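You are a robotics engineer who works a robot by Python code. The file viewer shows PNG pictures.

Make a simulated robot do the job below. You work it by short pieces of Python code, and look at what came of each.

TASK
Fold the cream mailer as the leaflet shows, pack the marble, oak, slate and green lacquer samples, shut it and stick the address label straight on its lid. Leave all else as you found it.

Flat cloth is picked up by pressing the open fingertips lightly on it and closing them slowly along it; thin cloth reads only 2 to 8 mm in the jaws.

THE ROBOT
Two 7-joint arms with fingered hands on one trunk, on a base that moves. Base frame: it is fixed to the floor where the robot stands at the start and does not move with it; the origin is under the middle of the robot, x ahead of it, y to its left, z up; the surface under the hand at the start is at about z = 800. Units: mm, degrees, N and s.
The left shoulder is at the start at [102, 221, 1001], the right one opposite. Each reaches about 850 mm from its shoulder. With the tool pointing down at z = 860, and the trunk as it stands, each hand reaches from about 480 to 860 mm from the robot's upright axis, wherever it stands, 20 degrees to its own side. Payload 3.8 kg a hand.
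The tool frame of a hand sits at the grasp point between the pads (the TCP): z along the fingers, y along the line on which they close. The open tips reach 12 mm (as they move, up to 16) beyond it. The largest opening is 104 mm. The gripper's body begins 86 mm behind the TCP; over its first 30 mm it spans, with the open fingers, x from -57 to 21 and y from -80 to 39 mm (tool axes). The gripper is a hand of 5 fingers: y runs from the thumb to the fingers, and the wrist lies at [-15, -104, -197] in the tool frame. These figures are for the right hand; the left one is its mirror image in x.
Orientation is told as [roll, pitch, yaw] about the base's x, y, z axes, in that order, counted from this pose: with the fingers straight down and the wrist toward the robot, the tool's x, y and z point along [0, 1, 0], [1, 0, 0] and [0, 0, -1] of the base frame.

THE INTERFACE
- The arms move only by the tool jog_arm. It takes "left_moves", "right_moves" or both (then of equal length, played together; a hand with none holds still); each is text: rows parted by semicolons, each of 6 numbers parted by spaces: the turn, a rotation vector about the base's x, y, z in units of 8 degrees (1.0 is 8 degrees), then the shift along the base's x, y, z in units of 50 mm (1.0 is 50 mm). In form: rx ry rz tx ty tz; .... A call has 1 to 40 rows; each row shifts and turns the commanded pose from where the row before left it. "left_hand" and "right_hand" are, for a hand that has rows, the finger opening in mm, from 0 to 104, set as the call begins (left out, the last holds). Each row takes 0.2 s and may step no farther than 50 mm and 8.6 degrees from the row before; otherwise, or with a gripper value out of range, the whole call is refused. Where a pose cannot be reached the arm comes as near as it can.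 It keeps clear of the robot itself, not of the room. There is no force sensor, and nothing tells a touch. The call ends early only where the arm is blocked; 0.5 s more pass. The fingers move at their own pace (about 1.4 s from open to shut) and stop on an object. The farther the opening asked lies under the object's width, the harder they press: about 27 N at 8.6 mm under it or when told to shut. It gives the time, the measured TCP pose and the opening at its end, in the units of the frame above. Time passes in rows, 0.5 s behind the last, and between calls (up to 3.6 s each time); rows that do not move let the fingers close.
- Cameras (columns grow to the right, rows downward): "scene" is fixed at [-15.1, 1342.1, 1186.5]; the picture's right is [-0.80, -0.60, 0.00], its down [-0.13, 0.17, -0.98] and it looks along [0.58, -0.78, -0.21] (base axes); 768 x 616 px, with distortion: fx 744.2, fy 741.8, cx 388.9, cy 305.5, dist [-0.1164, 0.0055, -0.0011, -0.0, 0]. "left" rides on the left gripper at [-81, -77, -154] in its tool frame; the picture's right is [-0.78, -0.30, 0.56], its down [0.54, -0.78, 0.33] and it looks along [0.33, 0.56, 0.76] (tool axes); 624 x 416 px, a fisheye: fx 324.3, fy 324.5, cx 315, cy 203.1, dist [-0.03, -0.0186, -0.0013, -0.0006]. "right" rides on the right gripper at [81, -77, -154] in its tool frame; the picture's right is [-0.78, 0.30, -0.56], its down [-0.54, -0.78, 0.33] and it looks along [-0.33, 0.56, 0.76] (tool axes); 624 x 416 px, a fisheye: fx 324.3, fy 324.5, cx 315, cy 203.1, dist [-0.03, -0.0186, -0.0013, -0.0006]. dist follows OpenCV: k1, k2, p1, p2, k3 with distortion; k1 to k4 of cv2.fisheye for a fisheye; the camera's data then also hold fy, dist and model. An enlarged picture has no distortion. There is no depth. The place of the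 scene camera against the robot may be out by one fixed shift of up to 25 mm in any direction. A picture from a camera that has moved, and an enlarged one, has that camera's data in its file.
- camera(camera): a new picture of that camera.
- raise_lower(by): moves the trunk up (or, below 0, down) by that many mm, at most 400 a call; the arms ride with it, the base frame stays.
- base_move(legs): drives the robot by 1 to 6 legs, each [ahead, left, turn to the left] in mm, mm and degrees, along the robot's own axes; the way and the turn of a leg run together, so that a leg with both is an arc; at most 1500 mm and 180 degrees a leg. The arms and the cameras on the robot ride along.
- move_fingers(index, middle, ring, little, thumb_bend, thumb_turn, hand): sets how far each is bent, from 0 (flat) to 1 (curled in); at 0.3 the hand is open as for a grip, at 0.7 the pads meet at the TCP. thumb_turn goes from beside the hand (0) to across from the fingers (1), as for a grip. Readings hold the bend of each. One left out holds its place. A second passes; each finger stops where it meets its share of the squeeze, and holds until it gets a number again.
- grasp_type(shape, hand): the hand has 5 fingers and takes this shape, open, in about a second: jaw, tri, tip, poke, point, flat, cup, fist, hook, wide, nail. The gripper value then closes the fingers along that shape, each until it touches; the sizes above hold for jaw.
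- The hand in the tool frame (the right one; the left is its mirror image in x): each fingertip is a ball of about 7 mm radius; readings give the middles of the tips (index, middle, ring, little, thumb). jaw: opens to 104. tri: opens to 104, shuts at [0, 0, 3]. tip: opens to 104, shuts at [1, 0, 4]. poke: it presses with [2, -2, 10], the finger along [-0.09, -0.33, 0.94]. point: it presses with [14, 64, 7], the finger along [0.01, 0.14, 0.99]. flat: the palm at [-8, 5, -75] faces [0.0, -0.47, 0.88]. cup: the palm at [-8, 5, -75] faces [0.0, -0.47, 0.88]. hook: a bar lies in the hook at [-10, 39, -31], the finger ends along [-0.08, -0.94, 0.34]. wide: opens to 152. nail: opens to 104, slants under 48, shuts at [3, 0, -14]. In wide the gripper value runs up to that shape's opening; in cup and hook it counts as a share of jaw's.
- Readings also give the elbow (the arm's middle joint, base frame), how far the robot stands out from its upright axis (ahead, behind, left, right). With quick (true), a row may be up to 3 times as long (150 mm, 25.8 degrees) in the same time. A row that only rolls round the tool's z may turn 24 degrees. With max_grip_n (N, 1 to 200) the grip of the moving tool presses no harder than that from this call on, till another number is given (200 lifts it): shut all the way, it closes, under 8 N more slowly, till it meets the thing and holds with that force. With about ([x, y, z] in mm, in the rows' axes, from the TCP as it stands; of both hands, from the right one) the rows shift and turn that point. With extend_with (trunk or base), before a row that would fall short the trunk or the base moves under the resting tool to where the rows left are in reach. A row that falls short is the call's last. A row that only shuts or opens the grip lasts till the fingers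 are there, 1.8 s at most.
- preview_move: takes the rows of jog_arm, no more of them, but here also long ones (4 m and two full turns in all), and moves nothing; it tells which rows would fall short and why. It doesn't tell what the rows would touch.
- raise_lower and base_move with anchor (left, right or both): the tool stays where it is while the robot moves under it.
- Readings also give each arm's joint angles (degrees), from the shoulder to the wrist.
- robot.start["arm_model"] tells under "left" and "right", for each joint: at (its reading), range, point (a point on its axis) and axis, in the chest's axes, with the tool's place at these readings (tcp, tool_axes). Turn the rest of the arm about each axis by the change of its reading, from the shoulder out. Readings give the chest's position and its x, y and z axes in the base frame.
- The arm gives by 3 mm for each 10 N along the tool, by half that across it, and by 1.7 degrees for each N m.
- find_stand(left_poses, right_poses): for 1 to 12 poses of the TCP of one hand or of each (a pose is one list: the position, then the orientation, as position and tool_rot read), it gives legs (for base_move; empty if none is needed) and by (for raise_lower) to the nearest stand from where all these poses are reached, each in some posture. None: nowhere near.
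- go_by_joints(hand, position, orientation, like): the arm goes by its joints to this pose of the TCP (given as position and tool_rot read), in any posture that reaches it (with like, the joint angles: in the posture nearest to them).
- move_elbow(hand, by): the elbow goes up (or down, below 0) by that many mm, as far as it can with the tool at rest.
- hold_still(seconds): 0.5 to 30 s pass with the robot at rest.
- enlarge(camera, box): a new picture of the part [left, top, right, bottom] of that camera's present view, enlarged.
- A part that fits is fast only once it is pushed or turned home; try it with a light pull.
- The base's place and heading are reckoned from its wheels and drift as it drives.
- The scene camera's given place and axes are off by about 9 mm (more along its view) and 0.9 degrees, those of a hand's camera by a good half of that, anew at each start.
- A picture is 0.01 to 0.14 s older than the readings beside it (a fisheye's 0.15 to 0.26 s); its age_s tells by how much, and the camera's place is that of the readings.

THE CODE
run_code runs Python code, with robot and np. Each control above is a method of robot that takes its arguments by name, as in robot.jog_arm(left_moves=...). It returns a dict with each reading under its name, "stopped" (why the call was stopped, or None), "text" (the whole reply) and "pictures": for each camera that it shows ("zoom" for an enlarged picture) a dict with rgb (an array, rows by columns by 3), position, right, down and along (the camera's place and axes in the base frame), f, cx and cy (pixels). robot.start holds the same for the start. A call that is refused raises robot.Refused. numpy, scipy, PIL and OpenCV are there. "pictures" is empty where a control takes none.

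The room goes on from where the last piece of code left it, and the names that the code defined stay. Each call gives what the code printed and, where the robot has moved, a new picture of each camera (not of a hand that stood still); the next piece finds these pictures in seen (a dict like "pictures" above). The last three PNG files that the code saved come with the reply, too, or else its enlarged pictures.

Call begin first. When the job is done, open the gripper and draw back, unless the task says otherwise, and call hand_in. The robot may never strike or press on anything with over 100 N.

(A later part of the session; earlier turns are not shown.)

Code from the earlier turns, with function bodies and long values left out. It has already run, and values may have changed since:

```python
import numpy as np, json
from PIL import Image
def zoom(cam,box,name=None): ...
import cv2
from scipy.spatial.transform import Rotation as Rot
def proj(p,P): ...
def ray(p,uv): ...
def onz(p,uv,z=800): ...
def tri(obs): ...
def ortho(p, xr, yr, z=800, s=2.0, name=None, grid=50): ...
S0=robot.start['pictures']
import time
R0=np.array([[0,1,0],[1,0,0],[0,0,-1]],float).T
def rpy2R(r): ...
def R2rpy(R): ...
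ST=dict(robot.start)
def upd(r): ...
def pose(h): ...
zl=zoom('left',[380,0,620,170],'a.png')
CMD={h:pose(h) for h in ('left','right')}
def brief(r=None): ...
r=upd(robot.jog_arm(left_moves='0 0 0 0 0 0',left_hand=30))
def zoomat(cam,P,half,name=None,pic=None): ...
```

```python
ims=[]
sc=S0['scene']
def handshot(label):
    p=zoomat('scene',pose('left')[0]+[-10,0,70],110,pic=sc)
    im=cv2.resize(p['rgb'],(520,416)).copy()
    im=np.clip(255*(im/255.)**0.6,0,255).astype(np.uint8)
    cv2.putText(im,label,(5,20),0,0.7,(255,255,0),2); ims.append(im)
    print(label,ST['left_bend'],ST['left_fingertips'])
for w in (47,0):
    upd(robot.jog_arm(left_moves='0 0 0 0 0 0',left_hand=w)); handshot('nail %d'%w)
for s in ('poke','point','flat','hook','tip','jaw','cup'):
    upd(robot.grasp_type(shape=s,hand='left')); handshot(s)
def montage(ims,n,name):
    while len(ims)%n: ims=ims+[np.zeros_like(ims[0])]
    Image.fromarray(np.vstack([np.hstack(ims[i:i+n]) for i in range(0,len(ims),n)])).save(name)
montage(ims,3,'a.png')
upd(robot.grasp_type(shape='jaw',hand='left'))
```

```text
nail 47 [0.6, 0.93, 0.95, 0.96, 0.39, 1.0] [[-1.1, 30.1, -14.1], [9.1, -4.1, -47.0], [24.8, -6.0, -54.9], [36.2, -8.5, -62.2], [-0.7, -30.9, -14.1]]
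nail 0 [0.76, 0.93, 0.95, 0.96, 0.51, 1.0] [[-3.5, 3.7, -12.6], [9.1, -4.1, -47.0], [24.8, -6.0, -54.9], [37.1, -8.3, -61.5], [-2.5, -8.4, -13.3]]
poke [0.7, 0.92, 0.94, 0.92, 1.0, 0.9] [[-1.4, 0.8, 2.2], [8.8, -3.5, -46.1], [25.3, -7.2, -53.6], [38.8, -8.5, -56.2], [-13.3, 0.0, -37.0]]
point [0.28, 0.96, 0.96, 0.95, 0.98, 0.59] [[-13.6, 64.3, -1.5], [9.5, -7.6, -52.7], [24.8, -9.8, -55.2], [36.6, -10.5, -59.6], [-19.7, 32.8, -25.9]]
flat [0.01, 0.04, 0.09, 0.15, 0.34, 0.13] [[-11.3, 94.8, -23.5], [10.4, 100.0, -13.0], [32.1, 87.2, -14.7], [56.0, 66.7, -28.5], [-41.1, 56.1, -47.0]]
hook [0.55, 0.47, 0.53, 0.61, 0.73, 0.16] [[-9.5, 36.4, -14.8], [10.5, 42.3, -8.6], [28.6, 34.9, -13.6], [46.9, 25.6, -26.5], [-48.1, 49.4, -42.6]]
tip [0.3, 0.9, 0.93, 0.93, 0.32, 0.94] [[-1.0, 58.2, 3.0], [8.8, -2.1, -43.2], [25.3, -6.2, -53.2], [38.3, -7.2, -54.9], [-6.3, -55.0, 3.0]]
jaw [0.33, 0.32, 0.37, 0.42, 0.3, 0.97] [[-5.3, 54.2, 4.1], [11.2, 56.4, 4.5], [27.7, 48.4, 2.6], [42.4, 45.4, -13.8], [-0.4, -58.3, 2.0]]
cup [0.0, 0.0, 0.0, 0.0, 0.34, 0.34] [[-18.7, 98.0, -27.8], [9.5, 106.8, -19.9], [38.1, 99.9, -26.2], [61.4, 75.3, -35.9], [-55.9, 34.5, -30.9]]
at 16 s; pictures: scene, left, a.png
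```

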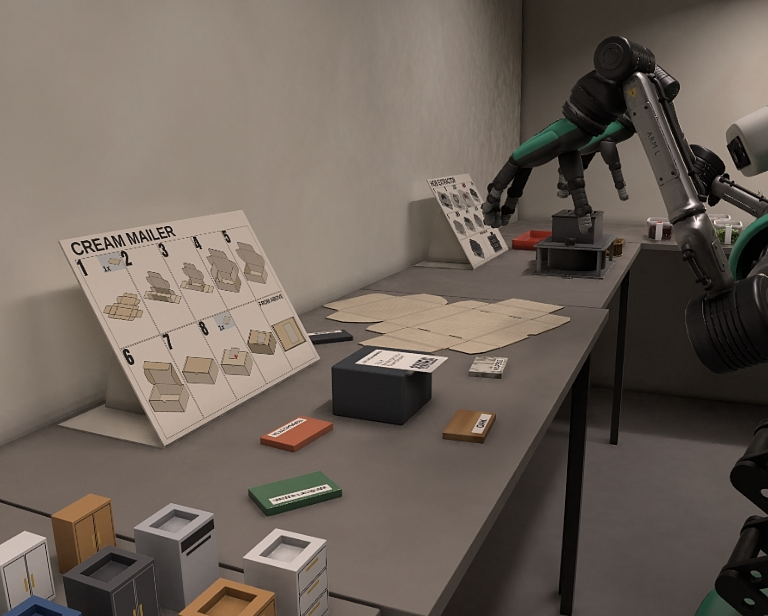

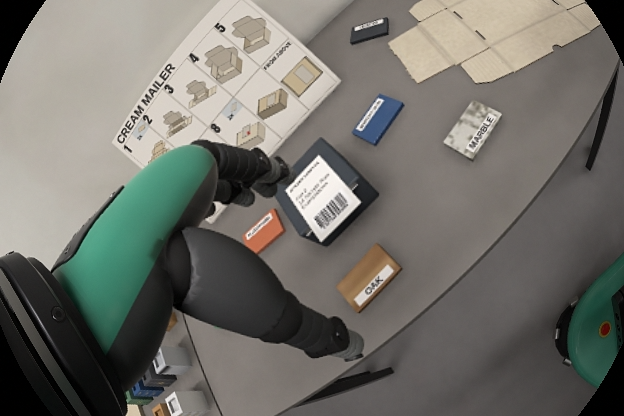

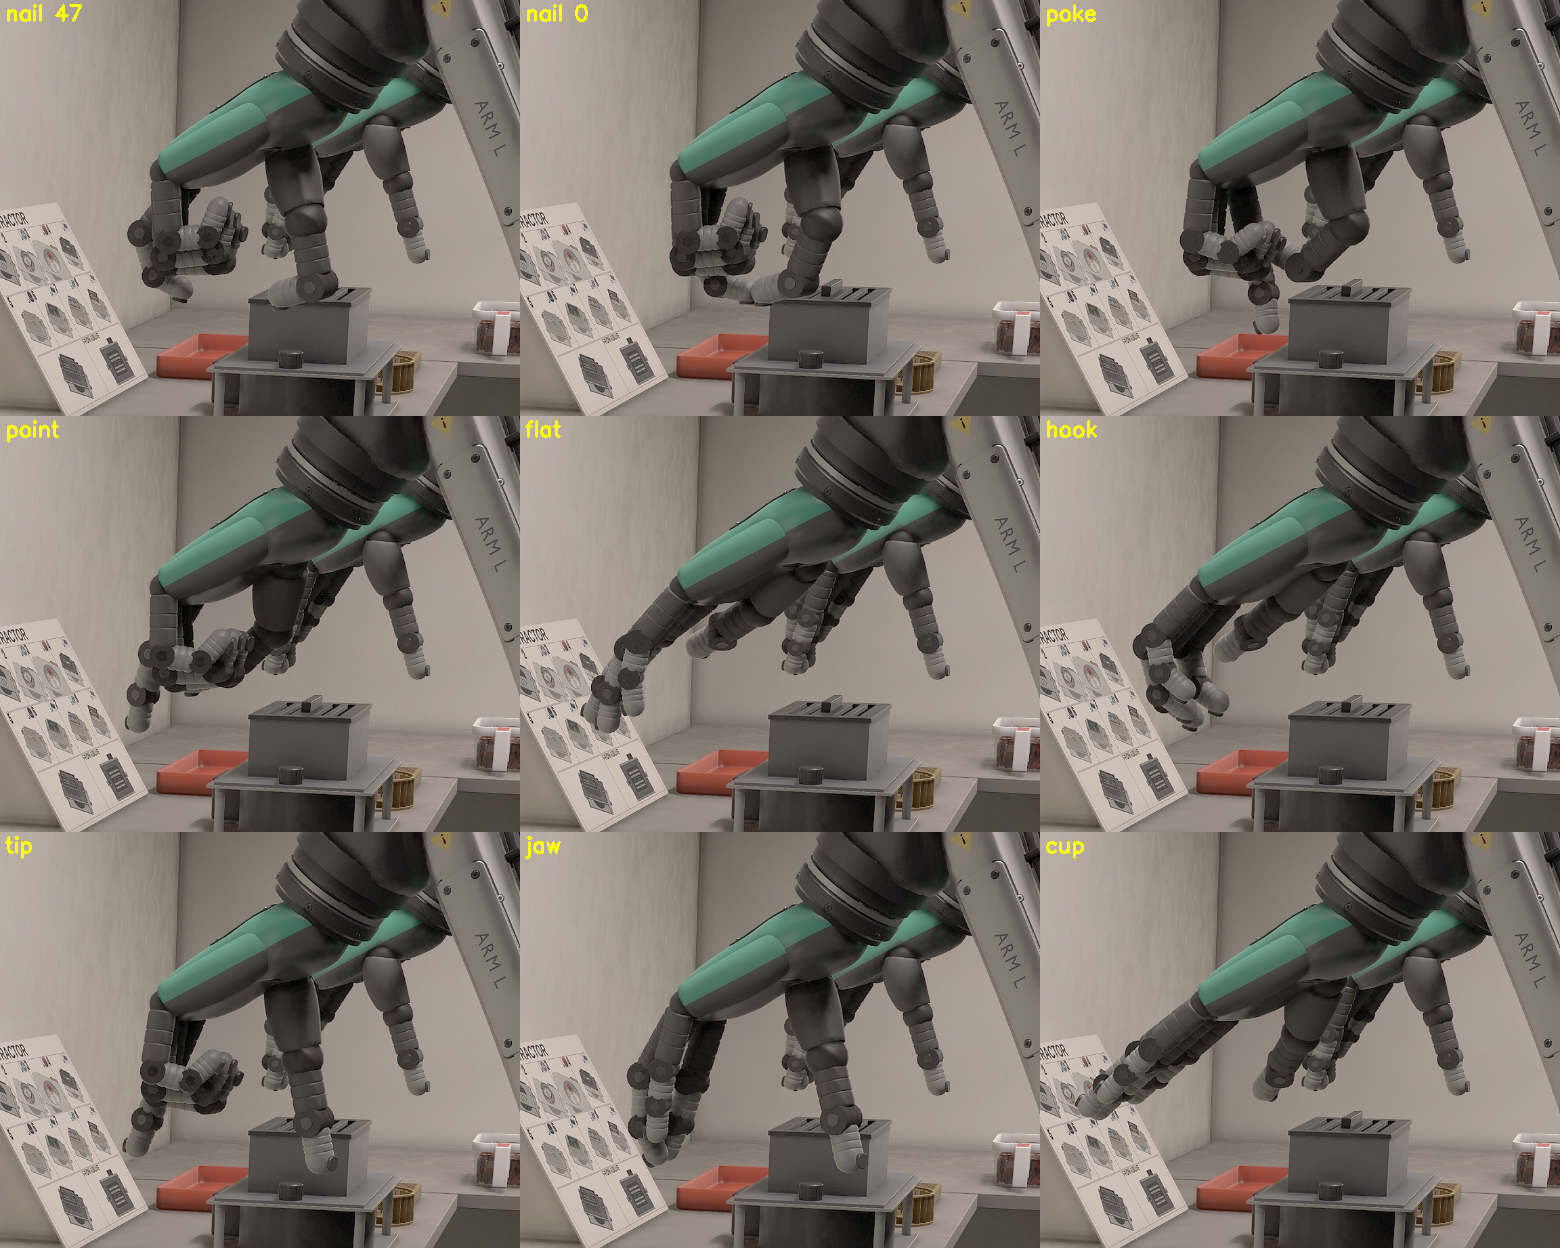

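```python
def sync(h=None):
    for k in ((h,) if h else ('left','right')): CMD[k]=pose(k)
r=upd(robot.base_move(legs=[[120,110,-6.4]]))
print(r['text']); sync()
```

```text
time_s: 17.3
left_position: [559.5, 539.6, 1080.1]
left_tool_rot: [-0.1, 0.0, -6.4]
left_grip_width: 97.0
left_shape: jaw
left_bend: [0.3, 0.3, 0.3, 0.3, 0.35, 0.97]
left_fingertips: [[-5.5, 58.8, 2.8], [11.3, 59.0, 4.1], [27.3, 59.8, 0.4], [43.0, 57.4, -19.1], [0.3, -59.0, 0.6]]
left_joint angles: [26.5, 82.0, 53.8, 104.6, 89.1, -115.1, 8.9]
left_elbow: [303.3, 603.2, 986.9]
right_position: [609.9, 103.4, 1087.1]
right_tool_rot: [0.0, 0.0, -6.3]
right_grip_width: 103.8
right_shape: jaw
right_bend: [0.3, 0.3, 0.3, 0.3, 0.3, 0.97]
right_fingertips: [[6.0, 58.5, 3.1], [-10.5, 59.1, 3.9], [-27.8, 59.0, 0.1], [-43.2, 56.7, -19.5], [-0.2, -58.5, 1.1]]
right_joint angles: [129.7, 10.1, -62.1, 92.8, -106.3, 114.8, -104.9]
right_elbow: [471.2, -182.8, 1116.6]
trunk travel left (down, up): [-100.0, 356.0]
robot x, y, heading: [133.1, 104.5, -6.4]
stands out: [555.0, 392.0, 570.0, 356.0]
chest position: [190.7, 96.7, 1014.4]
chest axes: [[0.9405, -0.1046, -0.3233], [0.1108, 0.9938, 0.0008], [0.3212, -0.0366, 0.9463]]
at 18 s; pictures: scene, right, left
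```

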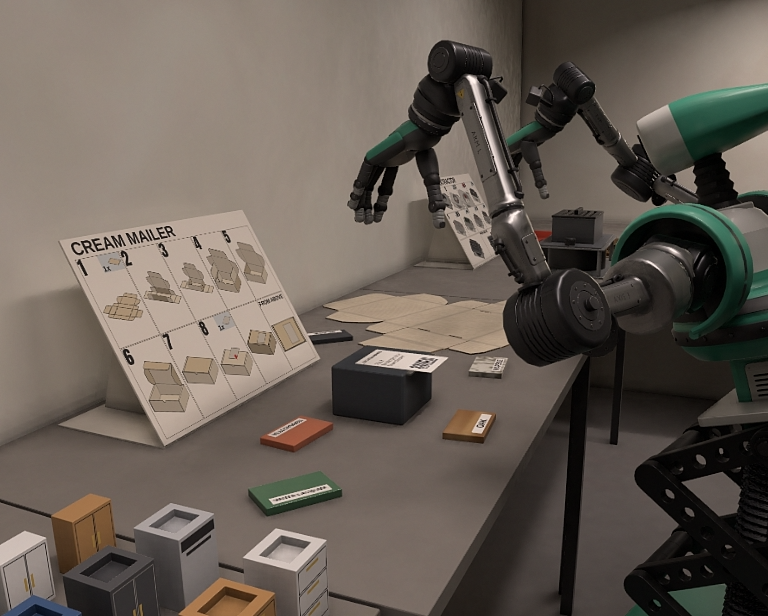

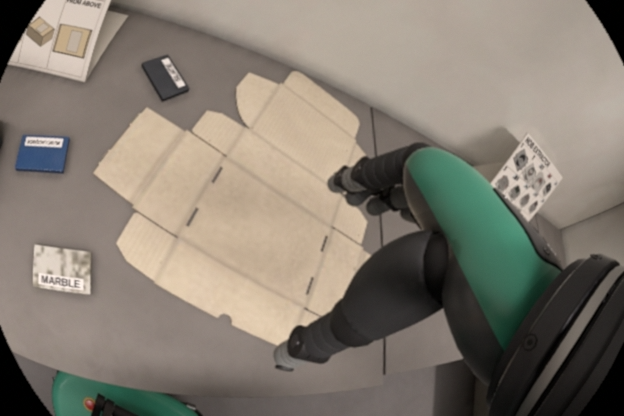

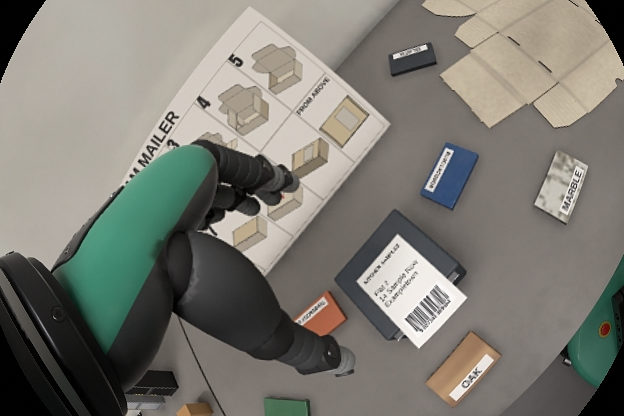

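```python
r=upd(robot.raise_lower(by=200,anchor='both'))
print(r['text']); sync()
AM=robot.start['arm_model']
def chest():
    return np.array(ST['chest position'],float), np.array(ST['chest axes'],float).T
def fk(h,q,ch=None):
    m=AM[h]; pts=np.array(m['point']+[m['tcp']],float); ax=np.array(m['axis'],float); T=np.array(m['tool_axes'],float).T
    for i in range(7):
        Ri=Rot.from_rotvec(ax[i]/np.linalg.norm(ax[i])*np.radians(q[i]-m['at'][i])).as_matrix()
        pts[i+1:]=(pts[i+1:]-pts[i])@Ri.T+pts[i]; ax[i+1:]=ax[i+1:]@Ri.T; T=Ri@T
    c,C=ch or chest()
    return pts@C.T+c, C@T, ax@C.T
for h in('left','right'):
    pts,T,ax=fk(h,ST[h+'_joint angles']); print(h,np.round(pts),np.round(R2rpy(T),1))
```

```text
time_s: 23.1
left_position: [559.7, 539.5, 1079.6]
left_tool_rot: [-0.2, 0.1, -6.4]
left_grip_width: 97.0
left_shape: jaw
left_bend: [0.3, 0.3, 0.3, 0.3, 0.35, 0.97]
left_fingertips: [[-5.5, 58.8, 2.8], [11.3, 59.0, 4.1], [27.3, 59.8, 0.4], [43.0, 57.4, -19.1], [0.3, -59.0, 0.6]]
left_joint angles: [1.2, 48.8, 42.9, 117.5, 60.7, -99.9, -2.9]
left_elbow: [220.7, 553.0, 1047.3]
right_position: [610.7, 103.5, 1086.3]
right_tool_rot: [0.0, 0.1, -6.3]
right_grip_width: 103.8
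right_shape: jaw
right_bend: [0.3, 0.3, 0.3, 0.3, 0.3, 0.97]
right_fingertips: [[6.0, 58.5, 3.1], [-10.5, 59.1, 3.9], [-27.8, 59.0, 0.1], [-43.2, 56.7, -19.5], [-0.2, -58.5, 1.1]]
right_joint angles: [97.3, 18.2, -84.1, 102.2, -122.0, 91.6, -98.2]
right_elbow: [409.2, -213.6, 1246.3]
trunk travel left (down, up): [-300.0, 156.0]
robot x, y, heading: [133.0, 104.5, -6.3]
stands out: [557.0, 392.0, 544.0, 356.0]
chest position: [116.9, 106.8, 1228.8]
chest axes: [[0.9917, -0.1102, -0.0663], [0.1105, 0.9939, -0.0001], [0.0659, -0.0072, 0.9978]]
left [[ 173.  253. 1226.]
 [ 181.  322. 1226.]
 [ 185.  388. 1169.]
 [ 220.  552. 1048.]
 [ 304.  574. 1114.]
 [ 457.  568. 1277.]
 [ 490.  565. 1233.]
 [ 559.  542. 1079.]] [-0.1  0.1 -6.4]
right [[ 139.  -49. 1226.]
 [ 132. -117. 1226.]
 [ 211. -154. 1231.]
 [ 409. -212. 1247.]
 [ 459. -116. 1261.]
 [ 505.  101. 1284.]
 [ 538.   97. 1240.]
 [ 610.  104. 1087.]] [-0.1  0.1 -6.3]
at 23 s; pictures: scene
```

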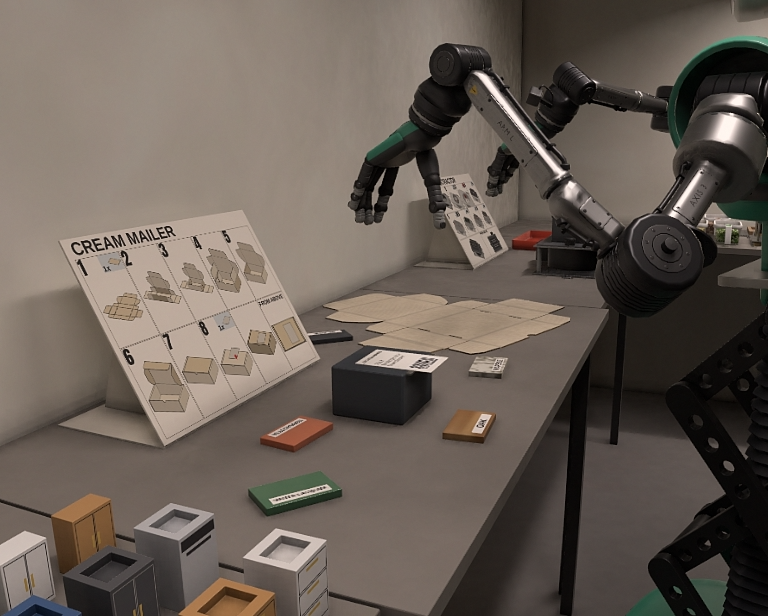

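```python
from scipy.spatial.transform import Slerp
def fmt(rows): return '; '.join(' '.join('%.5f'%x for x in r) for r in rows)
def interp(a,b,t):
    rv=Rot.from_matrix(b[1]@a[1].T).as_rotvec()
    return (a[0]+(b[0]-a[0])*t, Rot.from_rotvec(rv*t).as_matrix()@a[1])
def play(seq,hands=None,quiet=False,**kw):
    # seq: dict hand-> list of poses (one per row)
    n=len(next(iter(seq.values()))); r=None; i=0; hands=dict(hands or {})
    while i<n:
        args=dict(kw); last={}
        for h,ps in seq.items():
            cur=CMD[h]; rows=[]
            for p in ps[i:i+40]:
                rv=np.degrees(Rot.from_matrix(p[1]@cur[1].T).as_rotvec())
                rows.append(list(rv/8)+list((p[0]-cur[0])/50)); cur=p
            args[h+'_moves']=fmt(rows); last[h]=cur
            if h in hands and i==0: args[h+'_hand']=hands[h]
        r=upd(robot.jog_arm(**args))
        for h in last: CMD[h]=last[h]
        if r.get('stopped'):
            print('STOPPED',r['stopped']); print(r['text'][:1500]); 
            for h in last: sync(h)
            break
        i+=40
    if not quiet: brief(r)
    return r
def plan(L=None,R=None,step=25,astep=6):
    W={h:w for h,w in (('left',L),('right',R)) if w is not None}
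    for h in W:
        if isinstance(W[h],tuple): W[h]=[W[h]]
        W[h]=[(np.array(p,float),Rm) for p,Rm in W[h]]
    m=max(len(w) for w in W.values()); seq={h:[] for h in W}; cur={h:CMD[h] for h in W}
    for k in range(m):
        tg={h:W[h][min(k,len(W[h])-1)] for h in W}
        n=1
        for h in W:
            d=np.linalg.norm(tg[h][0]-cur[h][0]); a=np.degrees(Rot.from_matrix(tg[h][1]@cur[h][1].T).magnitude())
            n=max(n,int(np.ceil(d/step-1e-6)),int(np.ceil(a/astep-1e-6)))
        for h in W:
            seq[h]+=[interp(cur[h],tg[h],(j+1)/n) for j in range(n)]; cur[h]=tg[h]
    return seq
def go(L=None,R=None,step=25,astep=6,hands=None,quiet=False,**kw):
    return play(plan(L,R,step,astep),hands,quiet,**kw)
def prev(L=None,R=None):
    seq=plan(L,R,60,15); args={}
    for h,ps in seq.items():
        cur=CMD[h]; rows=[]
        for p in ps[:40]:
            rv=np.degrees(Rot.from_matrix(p[1]@cur[1].T).as_rotvec())
            rows.append(list(rv/8)+list((p[0]-cur[0])/50)); cur=p
        args[h+'_moves']=fmt(rows)
    t=robot.preview_move(**args)['text']; print('PREV',len(ps),t[:700]); return t
r=upd(robot.base_move(legs=[[90,0,0]])); sync(); brief(r); print(ST['robot x, y, heading'])
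tl=(np.array([700,290,1030.]),rpy2R([0,0,-6.4])); tr=(np.array([660,-160,1030.]),rpy2R([0,0,-6.4]))
prev(tl,tr)
```

```text
t=27.1 stop=None
 l p=[651.1, 529.8, 1079.9] rot=[-0.1, 0.1, -6.5] w=97.0 err=[0. 0. 0.] aerr=[0. 0. 0.]
 r p=[701.1, 92.5, 1086.9] rot=[0.0, 0.1, -6.5] w=103.8 err=[0. 0. 0.] aerr=[0. 0. 0.]
[219.3, 91.9, -6.1]
PREV 5 every row is in reach
left fingertips at the last pose, as now bent (base frame): [[756.0, 278.0, 1027.0], [758.0, 295.0, 1026.0], [761.0, 311.0, 1030.0], [760.0, 327.0, 1049.0], [640.0, 297.0, 1029.0]]
right fingertips at the last pose, as now bent (base frame): [[717.0, -161.0, 1027.0], [717.0, -178.0, 1026.0], [715.0, -194.0, 1030.0], [711.0, -209.0, 1049.0], [601.0, -154.0, 1028.0]]
at 28 s; pictures: scene, right, left
```

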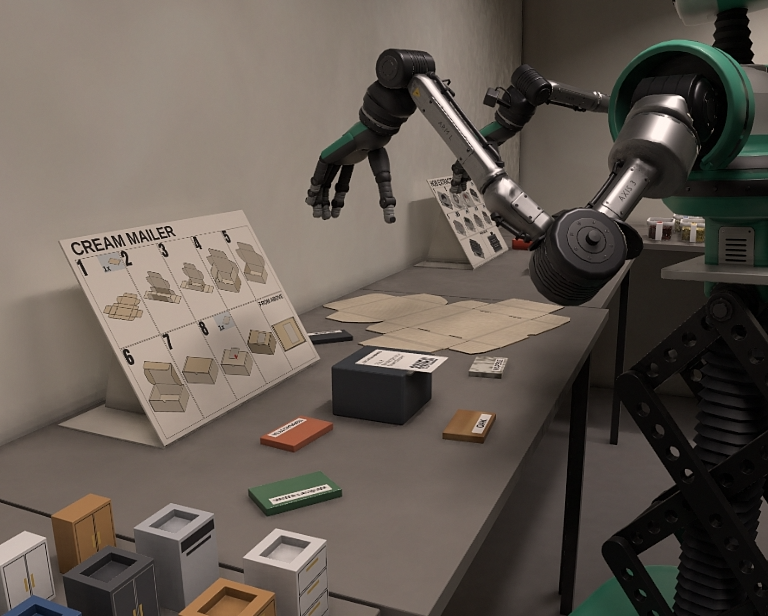

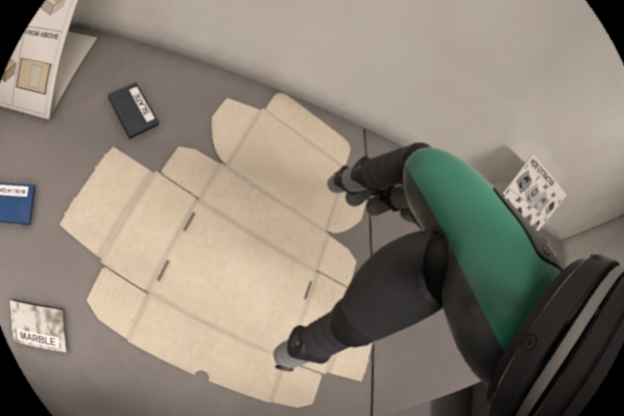

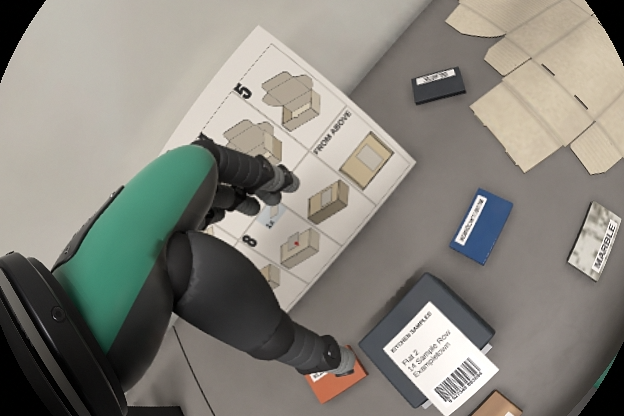

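```python
sc=seen['scene']
d=ray(sc,(617,385))
for y in (150,200,250): print(sc['position']+d*(y-sc['position'][1])/d[1])
zoom('left',[300,110,410,220],'a.png')
zoom('left',[215,55,335,175],'b.png')
go(tl,tr)
print(ST['left_elbow'],ST['right_elbow'],ST['left_joint angles'],ST['right_joint angles'])
```

```text
[386.59197337 150.         788.51019378]
[369.74530447 200.         805.20159649]
[352.89863556 250.         821.8929992 ]
t=33.7 stop=None
 l p=[695.7, 290.3, 1029.4] rot=[-0.1, 0.1, -6.5] w=97.0 err=[-4.3  0.3 -0.6] aerr=[-0.1  0.1 -0.1]
 r p=[659.5, -160.4, 1030.3] rot=[0.0, 0.0, -6.4] w=103.8 err=[-0.5 -0.4  0.3] aerr=[-0. -0. -0.]
[398.6, 499.4, 1042.5] [325.0, -403.7, 1220.0] [25.3, 45.3, -10.2, 128.4, 39.2, -97.0, 32.9] [89.3, 68.3, -84.7, 126.3, -122.9, 72.9, -117.7]
at 34 s; pictures: scene, right, left, a.png, b.png
```

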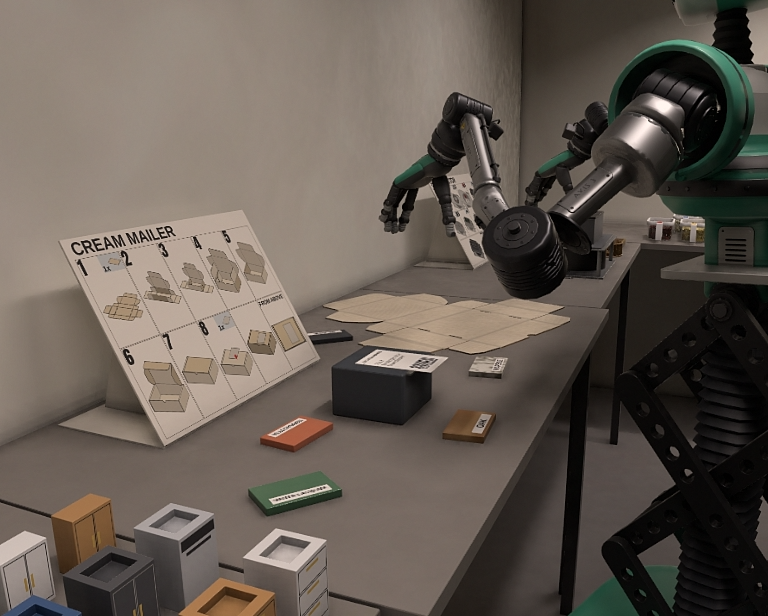

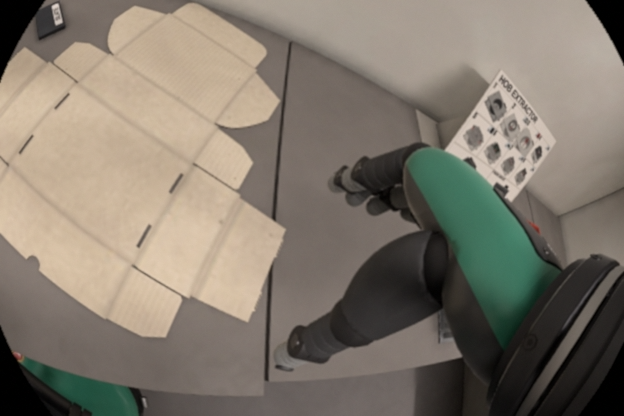

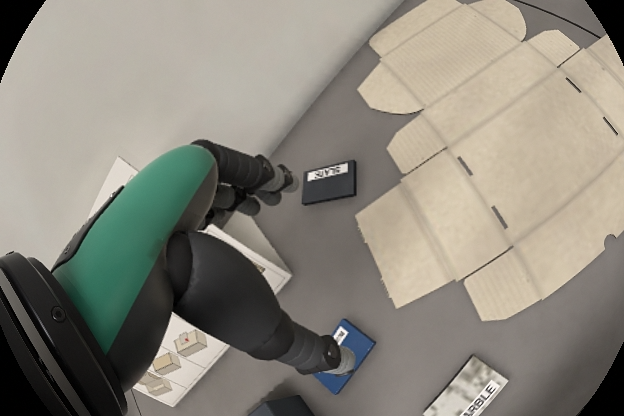

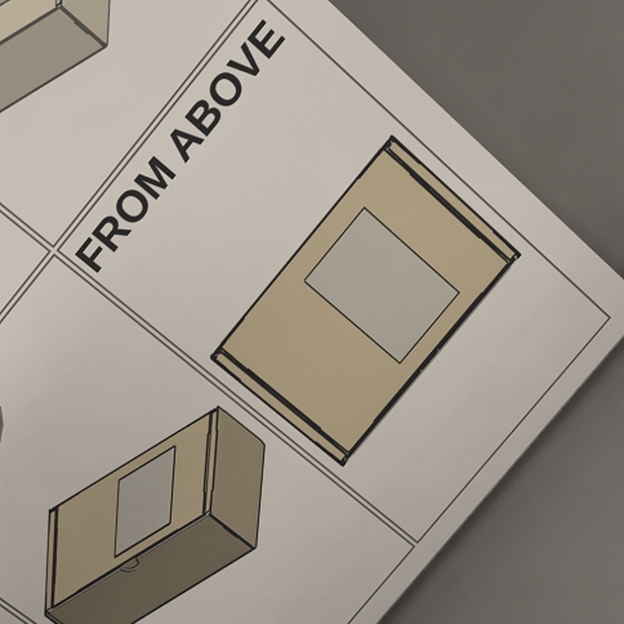

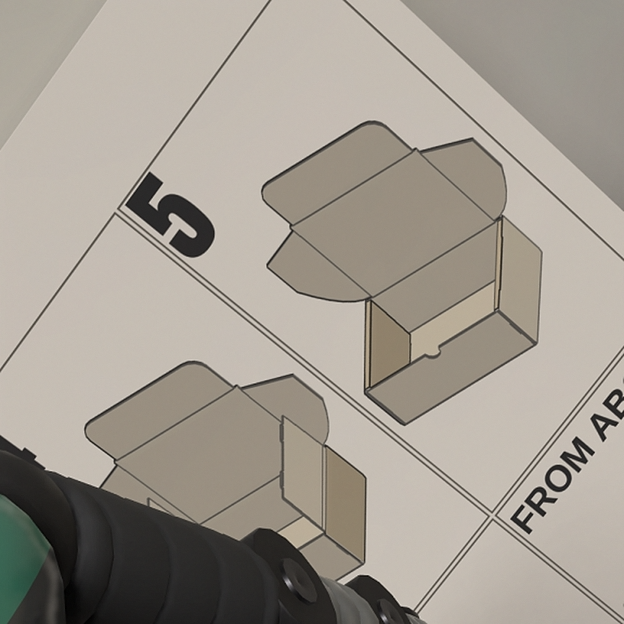

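```python
sync()
def Rz(a): return Rot.from_euler('z',a,degrees=True).as_matrix()
def Ry(a): return Rot.from_euler('y',a,degrees=True).as_matrix()
def Rx(a): return Rot.from_euler('x',a,degrees=True).as_matrix()
BOX={'o':np.array([750,47,800.]),'yaw':-6.4}
def W2B(p): return BOX['o']+np.asarray(p,float)@Rz(BOX['yaw']).T
def B2W(p): return (np.asarray(p,float)-BOX['o'])@Rz(BOX['yaw'])
def snap(cam,P=None,tile=130):
    # base picture plus enlarged tiles over the points P (base frame)
    p=robot.camera(camera=cam)['pictures'][cam]; p=dict(p); p['cam']=cam; p['tiles']=[]
    if cam!='scene': p['tool']=pose(cam)
    if P is not None:
        uv=proj(p,np.asarray(P).reshape(-1,3)); H,W=p['rgb'].shape[:2]
        uv=uv[(uv[:,0]>=0)&(uv[:,0]<W)&(uv[:,1]>=0)&(uv[:,1]<H)]
        st=int(tile*0.8)
        cells=sorted({(int(a//st),int(b//st)) for a,b in uv})
        for i,j in cells:
            cx=np.clip((i+.5)*st,tile/2,W-tile/2); cy=np.clip((j+.5)*st,tile/2,H-tile/2)
            try: p['tiles'].append(zoom(cam,[cx-tile/2,cy-tile/2,cx+tile/2,cy+tile/2]))
            except robot.Refused as e: pass
    return p
def sample(p,P):
    uv=proj(p,P).astype(np.float32)
    im=cv2.remap(np.ascontiguousarray(p['rgb']),uv[...,0],uv[...,1],cv2.INTER_CUBIC)
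    best=np.zeros(P.shape[:2])
    for t in p.get('tiles',[]):
        t2=dict(t); 
        for k in('position','right','down','along'): t2[k]=p[k]
        uv=proj(t2,P).astype(np.float32); H,W=t['rgb'].shape[:2]
        w=np.minimum(np.minimum(uv[...,0],W-1-uv[...,0]),np.minimum(uv[...,1],H-1-uv[...,1]))/W*np.sqrt(t['f'])
        m=w>best
        if m.any():
            im2=cv2.remap(np.ascontiguousarray(t['rgb']),uv[...,0],uv[...,1],cv2.INTER_LINEAR); im[m]=im2[m]; best[m]=w[m]
    return im
def gridW(ur,vr,z,s):
    H=int((ur[1]-ur[0])*s); W=int((vr[1]-vr[0])*s)
    X=ur[1]-(np.arange(H)+.5)/s; Y=vr[1]-(np.arange(W)+.5)/s
    return np.stack(list(np.meshgrid(X,Y,indexing='ij'))+[np.full((H,W),float(z))],-1)
def orthoW(p,ur,vr,z=3,s=2.0,name=None,grid=50):
    im=sample(p,W2B(gridW(ur,vr,z,s))); H,W=im.shape[:2]
    if grid:
        ov=im.copy()
        for x in range(int(np.ceil(ur[0]/grid)*grid),int(ur[1])+1,grid):
            r=int((ur[1]-x)*s); cv2.line(ov,(0,r),(W,r),(0,255,255),1)
            for a in (im,ov): cv2.putText(a,str(x),(2,r-2),0,0.4,(255,255,0),1)
        for y in range(int(np.ceil(vr[0]/grid)*grid),int(vr[1])+1,grid):
            c=int((vr[1]-y)*s); cv2.line(ov,(c,0),(c,H),(0,255,255),1)
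            for a in (im,ov): cv2.putText(a,str(y),(c+2,12),0,0.4,(255,255,0),1)
        im=cv2.addWeighted(im,0.75,ov,0.25,0)
    if name: Image.fromarray(im).save(name)
    return im
PB=W2B(gridW((-170,380),(-300,300),3,0.05))
t0=time.time()
VIEWS=[snap('left',PB),snap('right',PB),snap('scene',PB)]
print(time.time()-t0,[len(v['tiles']) for v in VIEWS])
orthoW(VIEWS[0],(-180,400),(-320,320),name='a.png');orthoW(VIEWS[1],(-180,400),(-320,320),name='b.png')
```

```text
96.64991426467896 [13, 13, 7]
at 48 s; pictures: a.png, b.png
```

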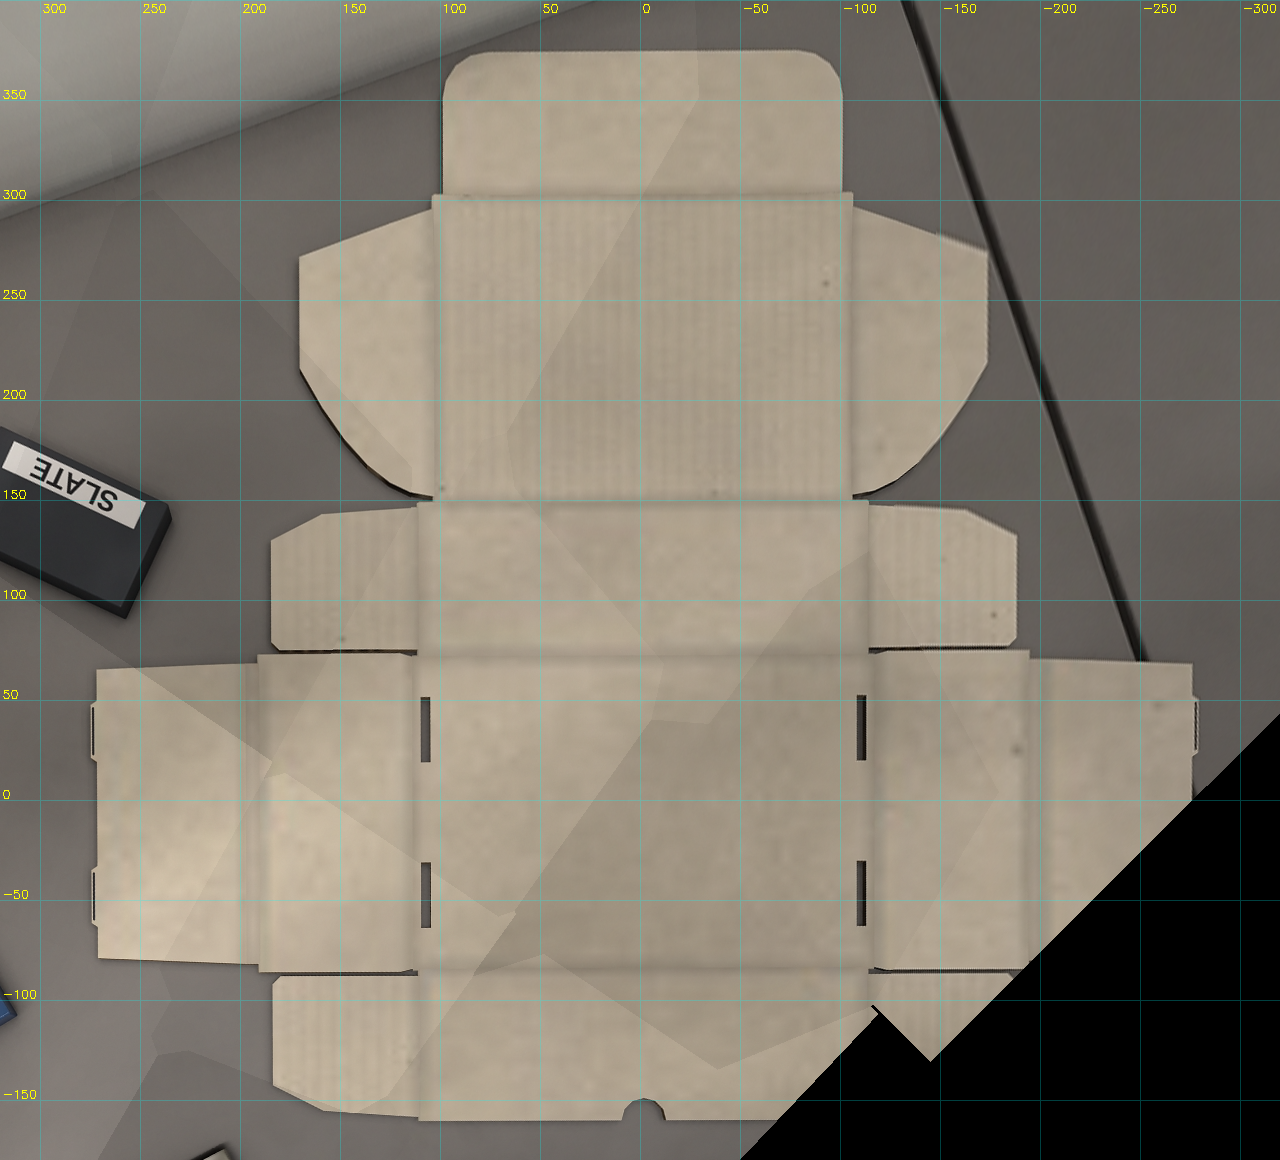

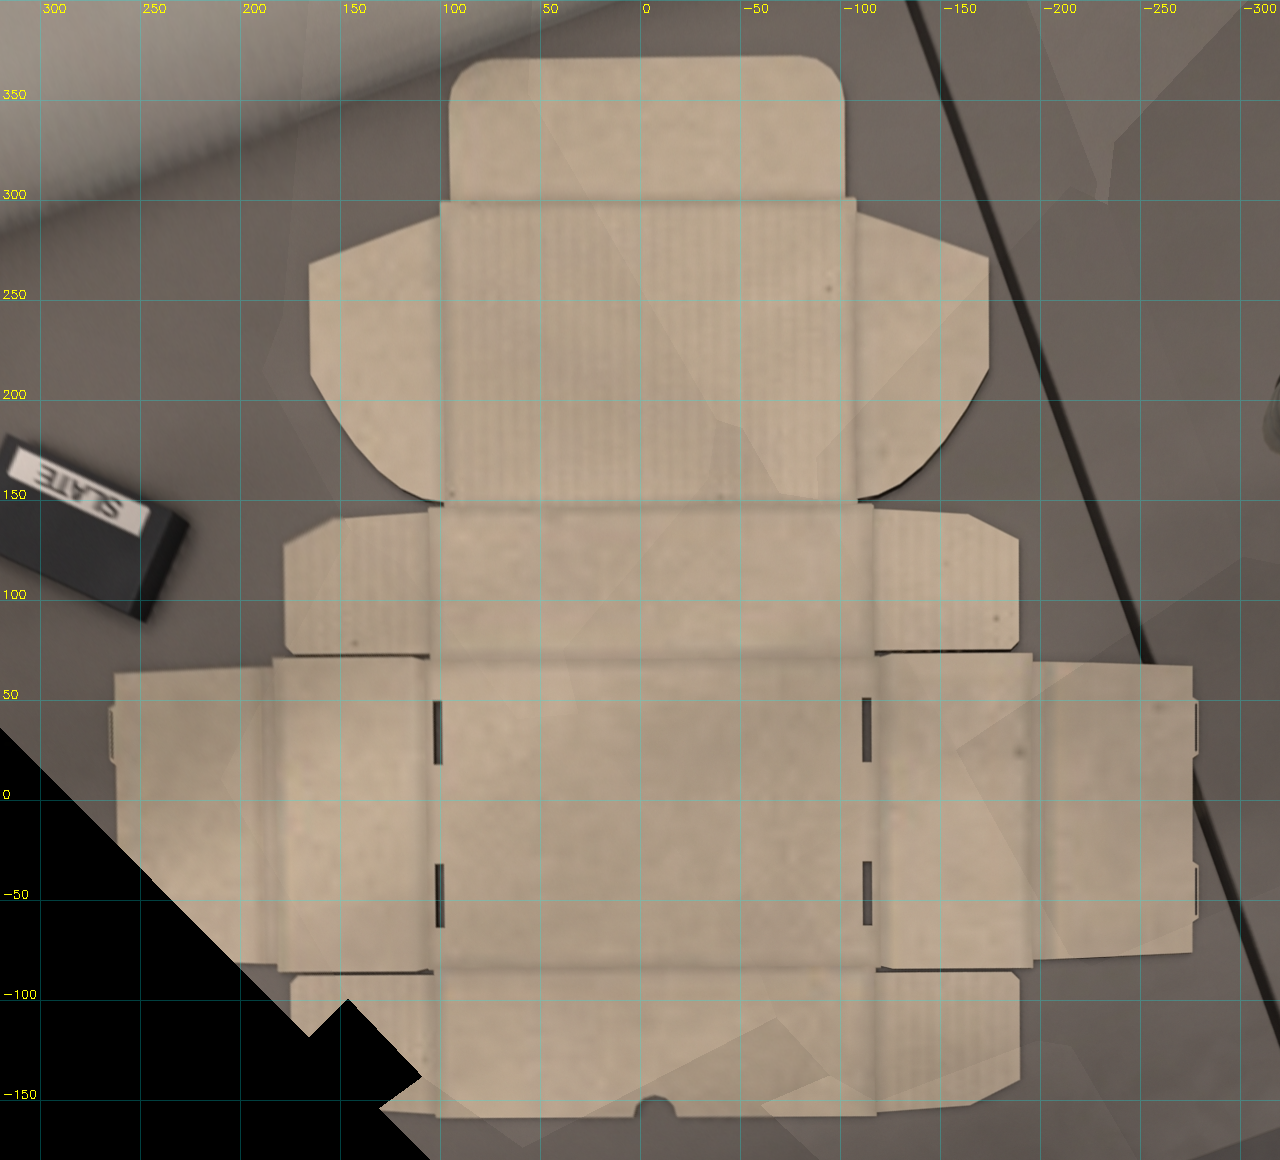

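```python
def PW(p,rpy=(0,0,0)):
    return (W2B(p), Rz(BOX['yaw'])@rpy2R(rpy))
cal=[((0,150,150),(0,0,0)),((-60,110,110),(0,0,-30)),((30,170,170),(20,0,-50)),((0,200,130),(-25,-10,0)),((40,130,120),(0,-25,-15)),((-20,140,200),(0,15,15))]
for p,r_ in cal:
    L=PW(p,r_); R=PW((p[0],-p[1],p[2]),(-r_[0],r_[1],-r_[2]))
    t=prev(L,R)
    if 'every row' not in t: continue
    go(L,R); upd(robot.hold_still(seconds=0.5)); sync()
    print(ST['left_elbow'],ST['right_elbow'])
    VIEWS+= [snap('left'),snap('right')]
```

```text
PREV 3 every row is in reach
left fingertips at the last pose, as now bent (base frame): [[826.0, 184.0, 948.0], [829.0, 201.0, 947.0], [832.0, 217.0, 951.0], [830.0, 233.0, 970.0], [710.0, 203.0, 949.0]]
right fingertips at the last pose, as now bent (base frame): [[792.0, -103.0, 947.0], [791.0, -120.0, 946.0], [789.0, -137.0, 950.0], [785.0, -151.0, 969.0], [675.0, -96.0, 948.0]]
t=52.2 stop=None
 l p=[767.3, 195.3, 950.9] rot=[-0.1, 0.1, -6.5] w=97.0 err=[ 0.6 -0.8  0.9] aerr=[-0.1  0.1 -0.1]
 r p=[732.5, -102.8, 948.7] rot=[0.0, 0.1, -6.4] w=103.4 err=[-0.8 -0.7 -1.3] aerr=[0.  0.1 0. ]
[444.8, 425.4, 1014.4] [411.3, -349.8, 1180.1]
PREV 3 every row is in reach
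left fingertips at the last pose, as now bent (base frame): [[746.0, 125.0, 908.0], [757.0, 138.0, 907.0], [768.0, 151.0, 911.0], [774.0, 165.0, 930.0], [655.0, 199.0, 909.0]]
right fingertips at the last pose, as now bent (base frame): [[729.0, -26.0, 908.0], [737.0, -42.0, 907.0], [744.0, -57.0, 911.0], [748.0, -72.0, 930.0], [625.0, -79.0, 909.0]]
t=55.8 stop=None
 l p=[703.3, 164.9, 909.6] rot=[0.4, 0.1, -36.4] w=97.0 err=[ 0.7  1.9 -0.4] aerr=[ 0.4 -0.2 -0. ]
 r p=[678.3, -54.3, 911.1] rot=[-0.2, -0.1, 23.9] w=103.4 err=[0.2 1.3 1.1] aerr=[-0.1 -0.2  0.3]
[403.1, 462.7, 1013.8] [384.3, -365.5, 1177.3]
PREV 3 every row is in reach
left fingertips at the last pose, as now bent (base frame): [[826.0, 161.0, 966.0], [841.0, 169.0, 971.0], [853.0, 176.0, 981.0], [858.0, 183.0, 1003.0], [766.0, 261.0, 970.0]]
right fingertips at the last pose, as now bent (base frame): [[800.0, -82.0, 966.0], [812.0, -93.0, 970.0], [822.0, -104.0, 980.0], [826.0, -111.0, 1003.0], [719.0, -167.0, 969.0]]
t=59.2 stop=None
 l p=[797.7, 212.5, 970.7] rot=[20.2, -0.2, -56.3] w=97.0 err=[-1.1 -0.1  0.7] aerr=[-0.1 -0.3  0.1]
 r p=[760.6, -125.9, 970.9] rot=[-19.6, 0.0, 43.7] w=103.4 err=[-0.3 -0.6  0.9] aerr=[0.3 0.3 0.1]
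[451.6, 469.0, 1059.4] [402.2, -360.8, 1239.0]
PREV 5 every row is in reach
left fingertips at the last pose, as now bent (base frame): [[829.0, 232.0, 940.0], [833.0, 247.0, 932.0], [836.0, 264.0, 929.0], [834.0, 286.0, 939.0], [715.0, 252.0, 919.0]]
right fingertips at the last pose, as now bent (base frame): [[785.0, -151.0, 939.0], [785.0, -166.0, 931.0], [784.0, -184.0, 928.0], [778.0, -205.0, 939.0], [670.0, -144.0, 917.0]]
t=63.9 stop=None
 l p=[773.9, 244.2, 929.1] rot=[-24.9, -10.3, -6.6] w=97.0 err=[ 1.6 -1.6 -0.9] aerr=[ 0.1 -0.3 -0.2]
 r p=[727.1, -151.1, 928.5] rot=[24.6, -9.9, -6.3] w=103.4 err=[-0.6  0.7 -1.5] aerr=[-0.4  0.1  0. ]
[357.2, 482.4, 1003.1] [320.9, -399.2, 1184.7]
PREV 2 right hand would fall short: row 2 (row 2: joint 5 at its end (1 is at the shoulder); short by 16.0 mm and 6.0 degrees; another posture of the arm reaches the last pose; with extend_with the robot looks for a place from which the rows are in reach)
left fingertips at the last pose, as now bent (base frame): [[851.0, 147.0, 943.0], [859.0, 163.0, 942.0], [864.0, 179.0, 946.0], [860.0, 197.0, 962.0], [754.0, 192.0, 895.0]]
right fingertips at the last pose, as now bent (base frame): [[828.0, -73.0, 943.0], [831.0, -89.0, 942.0], [832.0, -106.0, 946.0], [825.0, -123.0, 962.0], [723.0, -94.0, 894.0]]
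PREV 3 every row is in reach
left fingertips at the last pose, as now bent (base frame): [[800.0, 192.0, 983.0], [798.0, 209.0, 982.0], [798.0, 226.0, 985.0], [797.0, 241.0, 1004.0], [688.0, 180.0, 1015.0]]
right fingertips at the last pose, as now bent (base frame): [[768.0, -105.0, 983.0], [763.0, -121.0, 982.0], [757.0, -137.0, 986.0], [754.0, -152.0, 1004.0], [661.0, -69.0, 1014.0]]
t=67.8 stop=None
 l p=[746.4, 189.6, 1000.2] rot=[-0.1, 15.1, 9.1] w=97.0 err=[0.7 1.2 0.2] aerr=[-0.1  0.1  0.5]
 r p=[714.2, -90.1, 999.1] rot=[0.0, 14.9, -21.5] w=103.4 err=[-0.3 -0.2 -0.9] aerr=[-0.  -0.1 -0.1]
[490.7, 395.0, 1048.5] [437.7, -326.8, 1231.1]
at 69 s; pictures: scene, right, left
```

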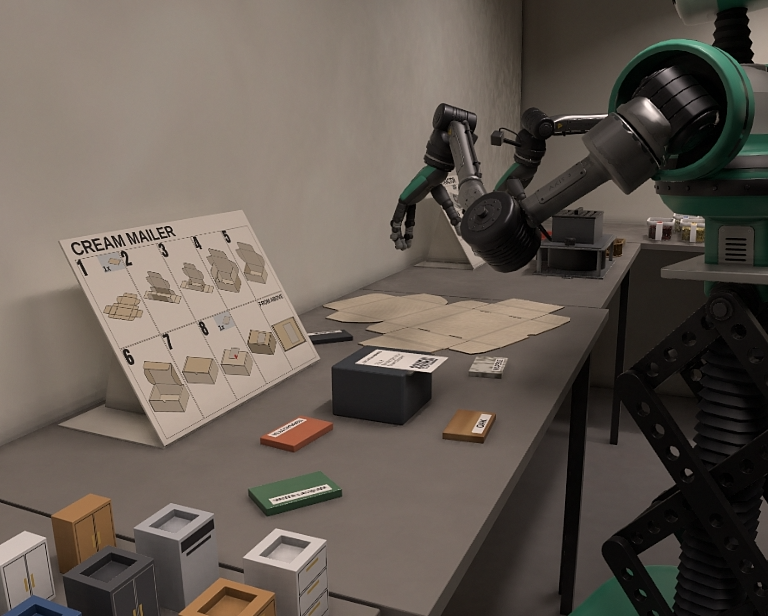

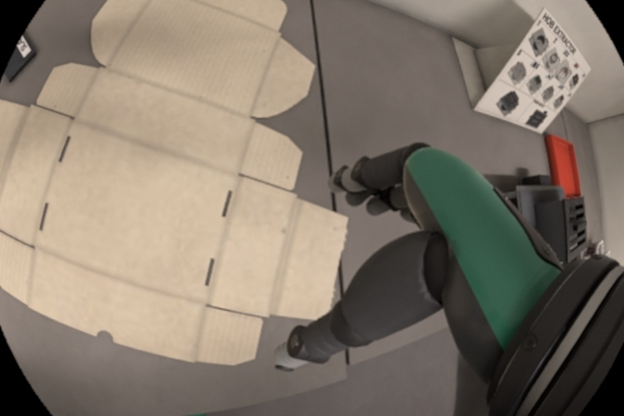

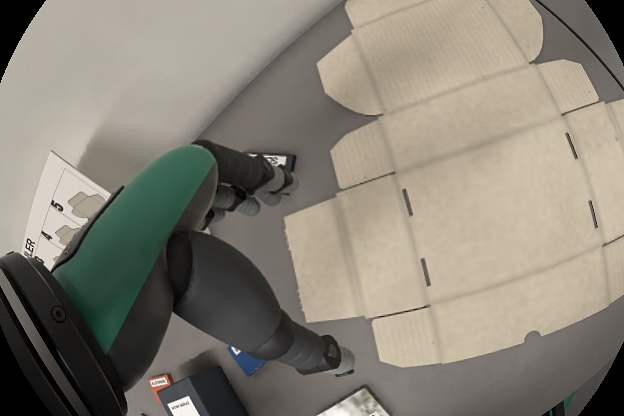

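```python
from scipy.optimize import least_squares
ur,vr=(-200,400),(-320,320); s=2.0
def gray(im): return cv2.GaussianBlur(im.astype(np.float32).mean(2),(0,0),1.2)
ref=[gray(orthoW(VIEWS[i],ur,vr,grid=0)) for i in (0,1)]
# features in left reference (u,v)
F=[(35,107.5),(-47,107.5),(36,-110.5),(-46,-110.5),(-152,-2),(272,170),(217,170),(275,-173.5),(219,-173.5),(131,184),(133,-188),(-142,183),(66,272),(-79,271),(69,-276),(300,102),(302,-104),(150,108),(151,-110),(74,186),(76,-190),(-87,186),(368,92),(369,-95)]
def px(u,v): return (vr[1]-v)*s,(ur[1]-u)*s
OBS=[]
for vi,V in enumerate(VIEWS):
    g=gray(orthoW(V,ur,vr,grid=0))
    for fi,(u,v) in enumerate(F):
        x,y=map(int,px(u,v)); h=44 if fi<4 else 26
        T=ref[0][y-h:y+h,x-h:x+h]
        if V['cam']=='scene': 
            continue
        m=36; A=g[max(y-h-m,0):y+h+m,x-h-m:x+h+m]
        c=cv2.matchTemplate(A,T,cv2.TM_CCOEFF_NORMED); _,mx,_,(i,j)=cv2.minMaxLoc(c)
        if mx<0.88 or i in(0,c.shape[1]-1) or j in(0,c.shape[0]-1): continue
        dx=0.5*(c[j,i-1]-c[j,i+1])/(c[j,i-1]-2*c[j,i]+c[j,i+1]); dy=0.5*(c[j-1,i]-c[j+1,i])/(c[j-1,i]-2*c[j,i]+c[j+1,i])
        X=x-h-m+i+dx+h; Y=max(y-h-m,0)+j+dy+h
        P=W2B([ur[1]-Y/s,vr[1]-X/s,3]); d=P-V['position']; d/=np.linalg.norm(d)
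        C=np.array([V['right'],V['down'],V['along']])
        OBS.append((vi,fi,C@d))
print(len(OBS),np.bincount([o[0] for o in OBS]))
def corr(V,x):
    C=np.array([V['right'],V['down'],V['along']]).T
    U,_,Vt=np.linalg.svd(C); C=U@Vt
    return V['position']+C@x[:3], C@Rot.from_rotvec(np.radians(x[3:6])).as_matrix()
nV=len(VIEWS)
def res(x):
    cal={'left':x[:6],'right':x[6:12]}; z=x[12]; pts=x[13:13+2*len(F)].reshape(-1,2); pv=x[13+2*len(F):].reshape(-1,6); out=[]
    cs=[corr(V,cal[V['cam']]+pv[i]) if V['cam']!='scene' else None for i,V in enumerate(VIEWS)]
    for vi,fi,d in OBS:
        o,C=cs[vi]; P=W2B([pts[fi,0],pts[fi,1],z]); e=C.T@(P-o); out+=list((e/np.linalg.norm(e)-d)*324/0.4)
    return np.r_[out,x[:3]/4,x[3:6]/0.4,x[6:9]/4,x[9:12]/0.4,(pv/[.4,.4,.4,.05,.05,.05]).ravel()]
x0=np.r_[np.zeros(12),3,np.array(F,float).ravel(),np.zeros(6*nV)]
sol=least_squares(res,x0,loss='soft_l1',max_nfev=25)
print(np.round(sol.x[:13],2),np.median(np.abs(sol.fun)))
cov=np.linalg.inv(sol.jac.T@sol.jac); print(np.round(np.sqrt(np.diag(cov))[:13],2))
print(np.round(sol.x[13:13+2*len(F)].reshape(-1,2)-F,1).T)
print(np.round(sol.x[13+2*len(F):].reshape(-1,6),2))
```

```text
227 [24 23  0 22 18 11 13 16 16 21 21 21 21]
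[ 5.64  0.82  4.28 -0.15  0.15  0.19 -3.17 -0.93 -0.9  -0.54 -0.47  0.04
  1.62] 0.22451915372562747
[0.73 0.62 1.   0.08 0.07 0.09 0.74 0.64 0.98 0.08 0.07 0.09 0.78]
[[ -5.6  -4.3  -5.9  -4.5  -3.2 -10.   -9.  -10.7 -10.2  -7.   -8.1  -2.8
   -5.8  -3.8  -6.9 -11.  -11.7  -7.7  -8.   -5.9  -6.9  -3.5 -11.3 -13. ]
 [ -1.4  -1.3   2.    1.8   0.1  -2.4  -2.4   2.8   3.8  -2.6   4.   -2.4
   -3.8  -3.7   4.9  -1.2   2.4  -1.8   1.9  -2.6   3.6  -2.3  -1.8   2.5]]
[[-0.2   0.65 -0.62 -0.03 -0.02 -0.01]
 [ 0.16 -0.21 -0.11  0.07 -0.   -0.02]
 [ 0.    0.   -0.    0.    0.   -0.  ]
 [ 0.71  0.53  0.49 -0.05  0.02  0.07]
 [-0.55 -0.32 -0.03 -0.03 -0.05  0.03]
 [-0.18 -0.18 -0.06  0.13 -0.01  0.03]
 [-0.14 -0.21  0.01  0.    0.    0.02]
 [-0.39 -0.38 -0.58  0.01 -0.03 -0.04]
 [ 0.63  0.33  0.1  -0.04  0.04  0.  ]
 [-0.08 -0.22  0.22  0.    0.01  0.  ]
 [ 0.12  0.46  0.06 -0.   -0.   -0.03]
 [ 1.1  -0.02  0.33 -0.    0.02 -0.04]
 [-0.19  0.06 -0.05  0.01  0.   -0.  ]]
at 69 s; pictures: none, as the robot has not moved
```

```python
CAL={'left':sol.x[:6].copy(),'right':sol.x[6:12].copy(),'scene':np.zeros(6)}
def fix(p,cam=None):
    p=dict(p); cam=cam or p['cam']; p['cam']=cam
    if 'raw' not in p: p['raw']={k:p[k] for k in('position','right','down','along')}
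    o,C=corr(p['raw'],CAL[cam]); p['position']=o; p['right'],p['down'],p['along']=C.T
    return p
_snap=snap
def snap(cam,P=None,tile=130): return fix(_snap(cam,P,tile))
def pic(cam): return fix(seen[cam],cam)
pts=sol.x[13:13+2*len(F)].reshape(-1,2)
c=pts[:4].mean(0); dv=(pts[0]+pts[1]-pts[2]-pts[3]); ang=np.degrees(np.arctan2(-dv[0],dv[1]))
dv2=pts[12]-pts[14]; print(c,ang,np.degrees(np.arctan2(-dv2[0],dv2[1])))
BOX['o']=W2B([c[0],c[1],1.6-3+0.4]); BOX['yaw']+=ang
print(BOX)
V0,V1=fix(VIEWS[0]),fix(VIEWS[1])
a=orthoW(V0,(-170,380),(-10,290),z=2.6,s=2.6,grid=10); b=orthoW(V1,(-170,380),(-290,10),z=2.6,s=2.6,grid=10)
Image.fromarray(np.hstack([a,b])).save('a.png')
orthoW(fix(VIEWS[2]),(-200,400),(-400,320),name='b.png',s=1.6)
```

```text
[-10.56018089  -1.22703896] 0.18951826330136862 0.19838180768441507
{'o': array([739.36885428,  46.95774013, 799.        ]), 'yaw': np.float64(-6.210481736698632)}
at 69 s; pictures: a.png, b.png
```

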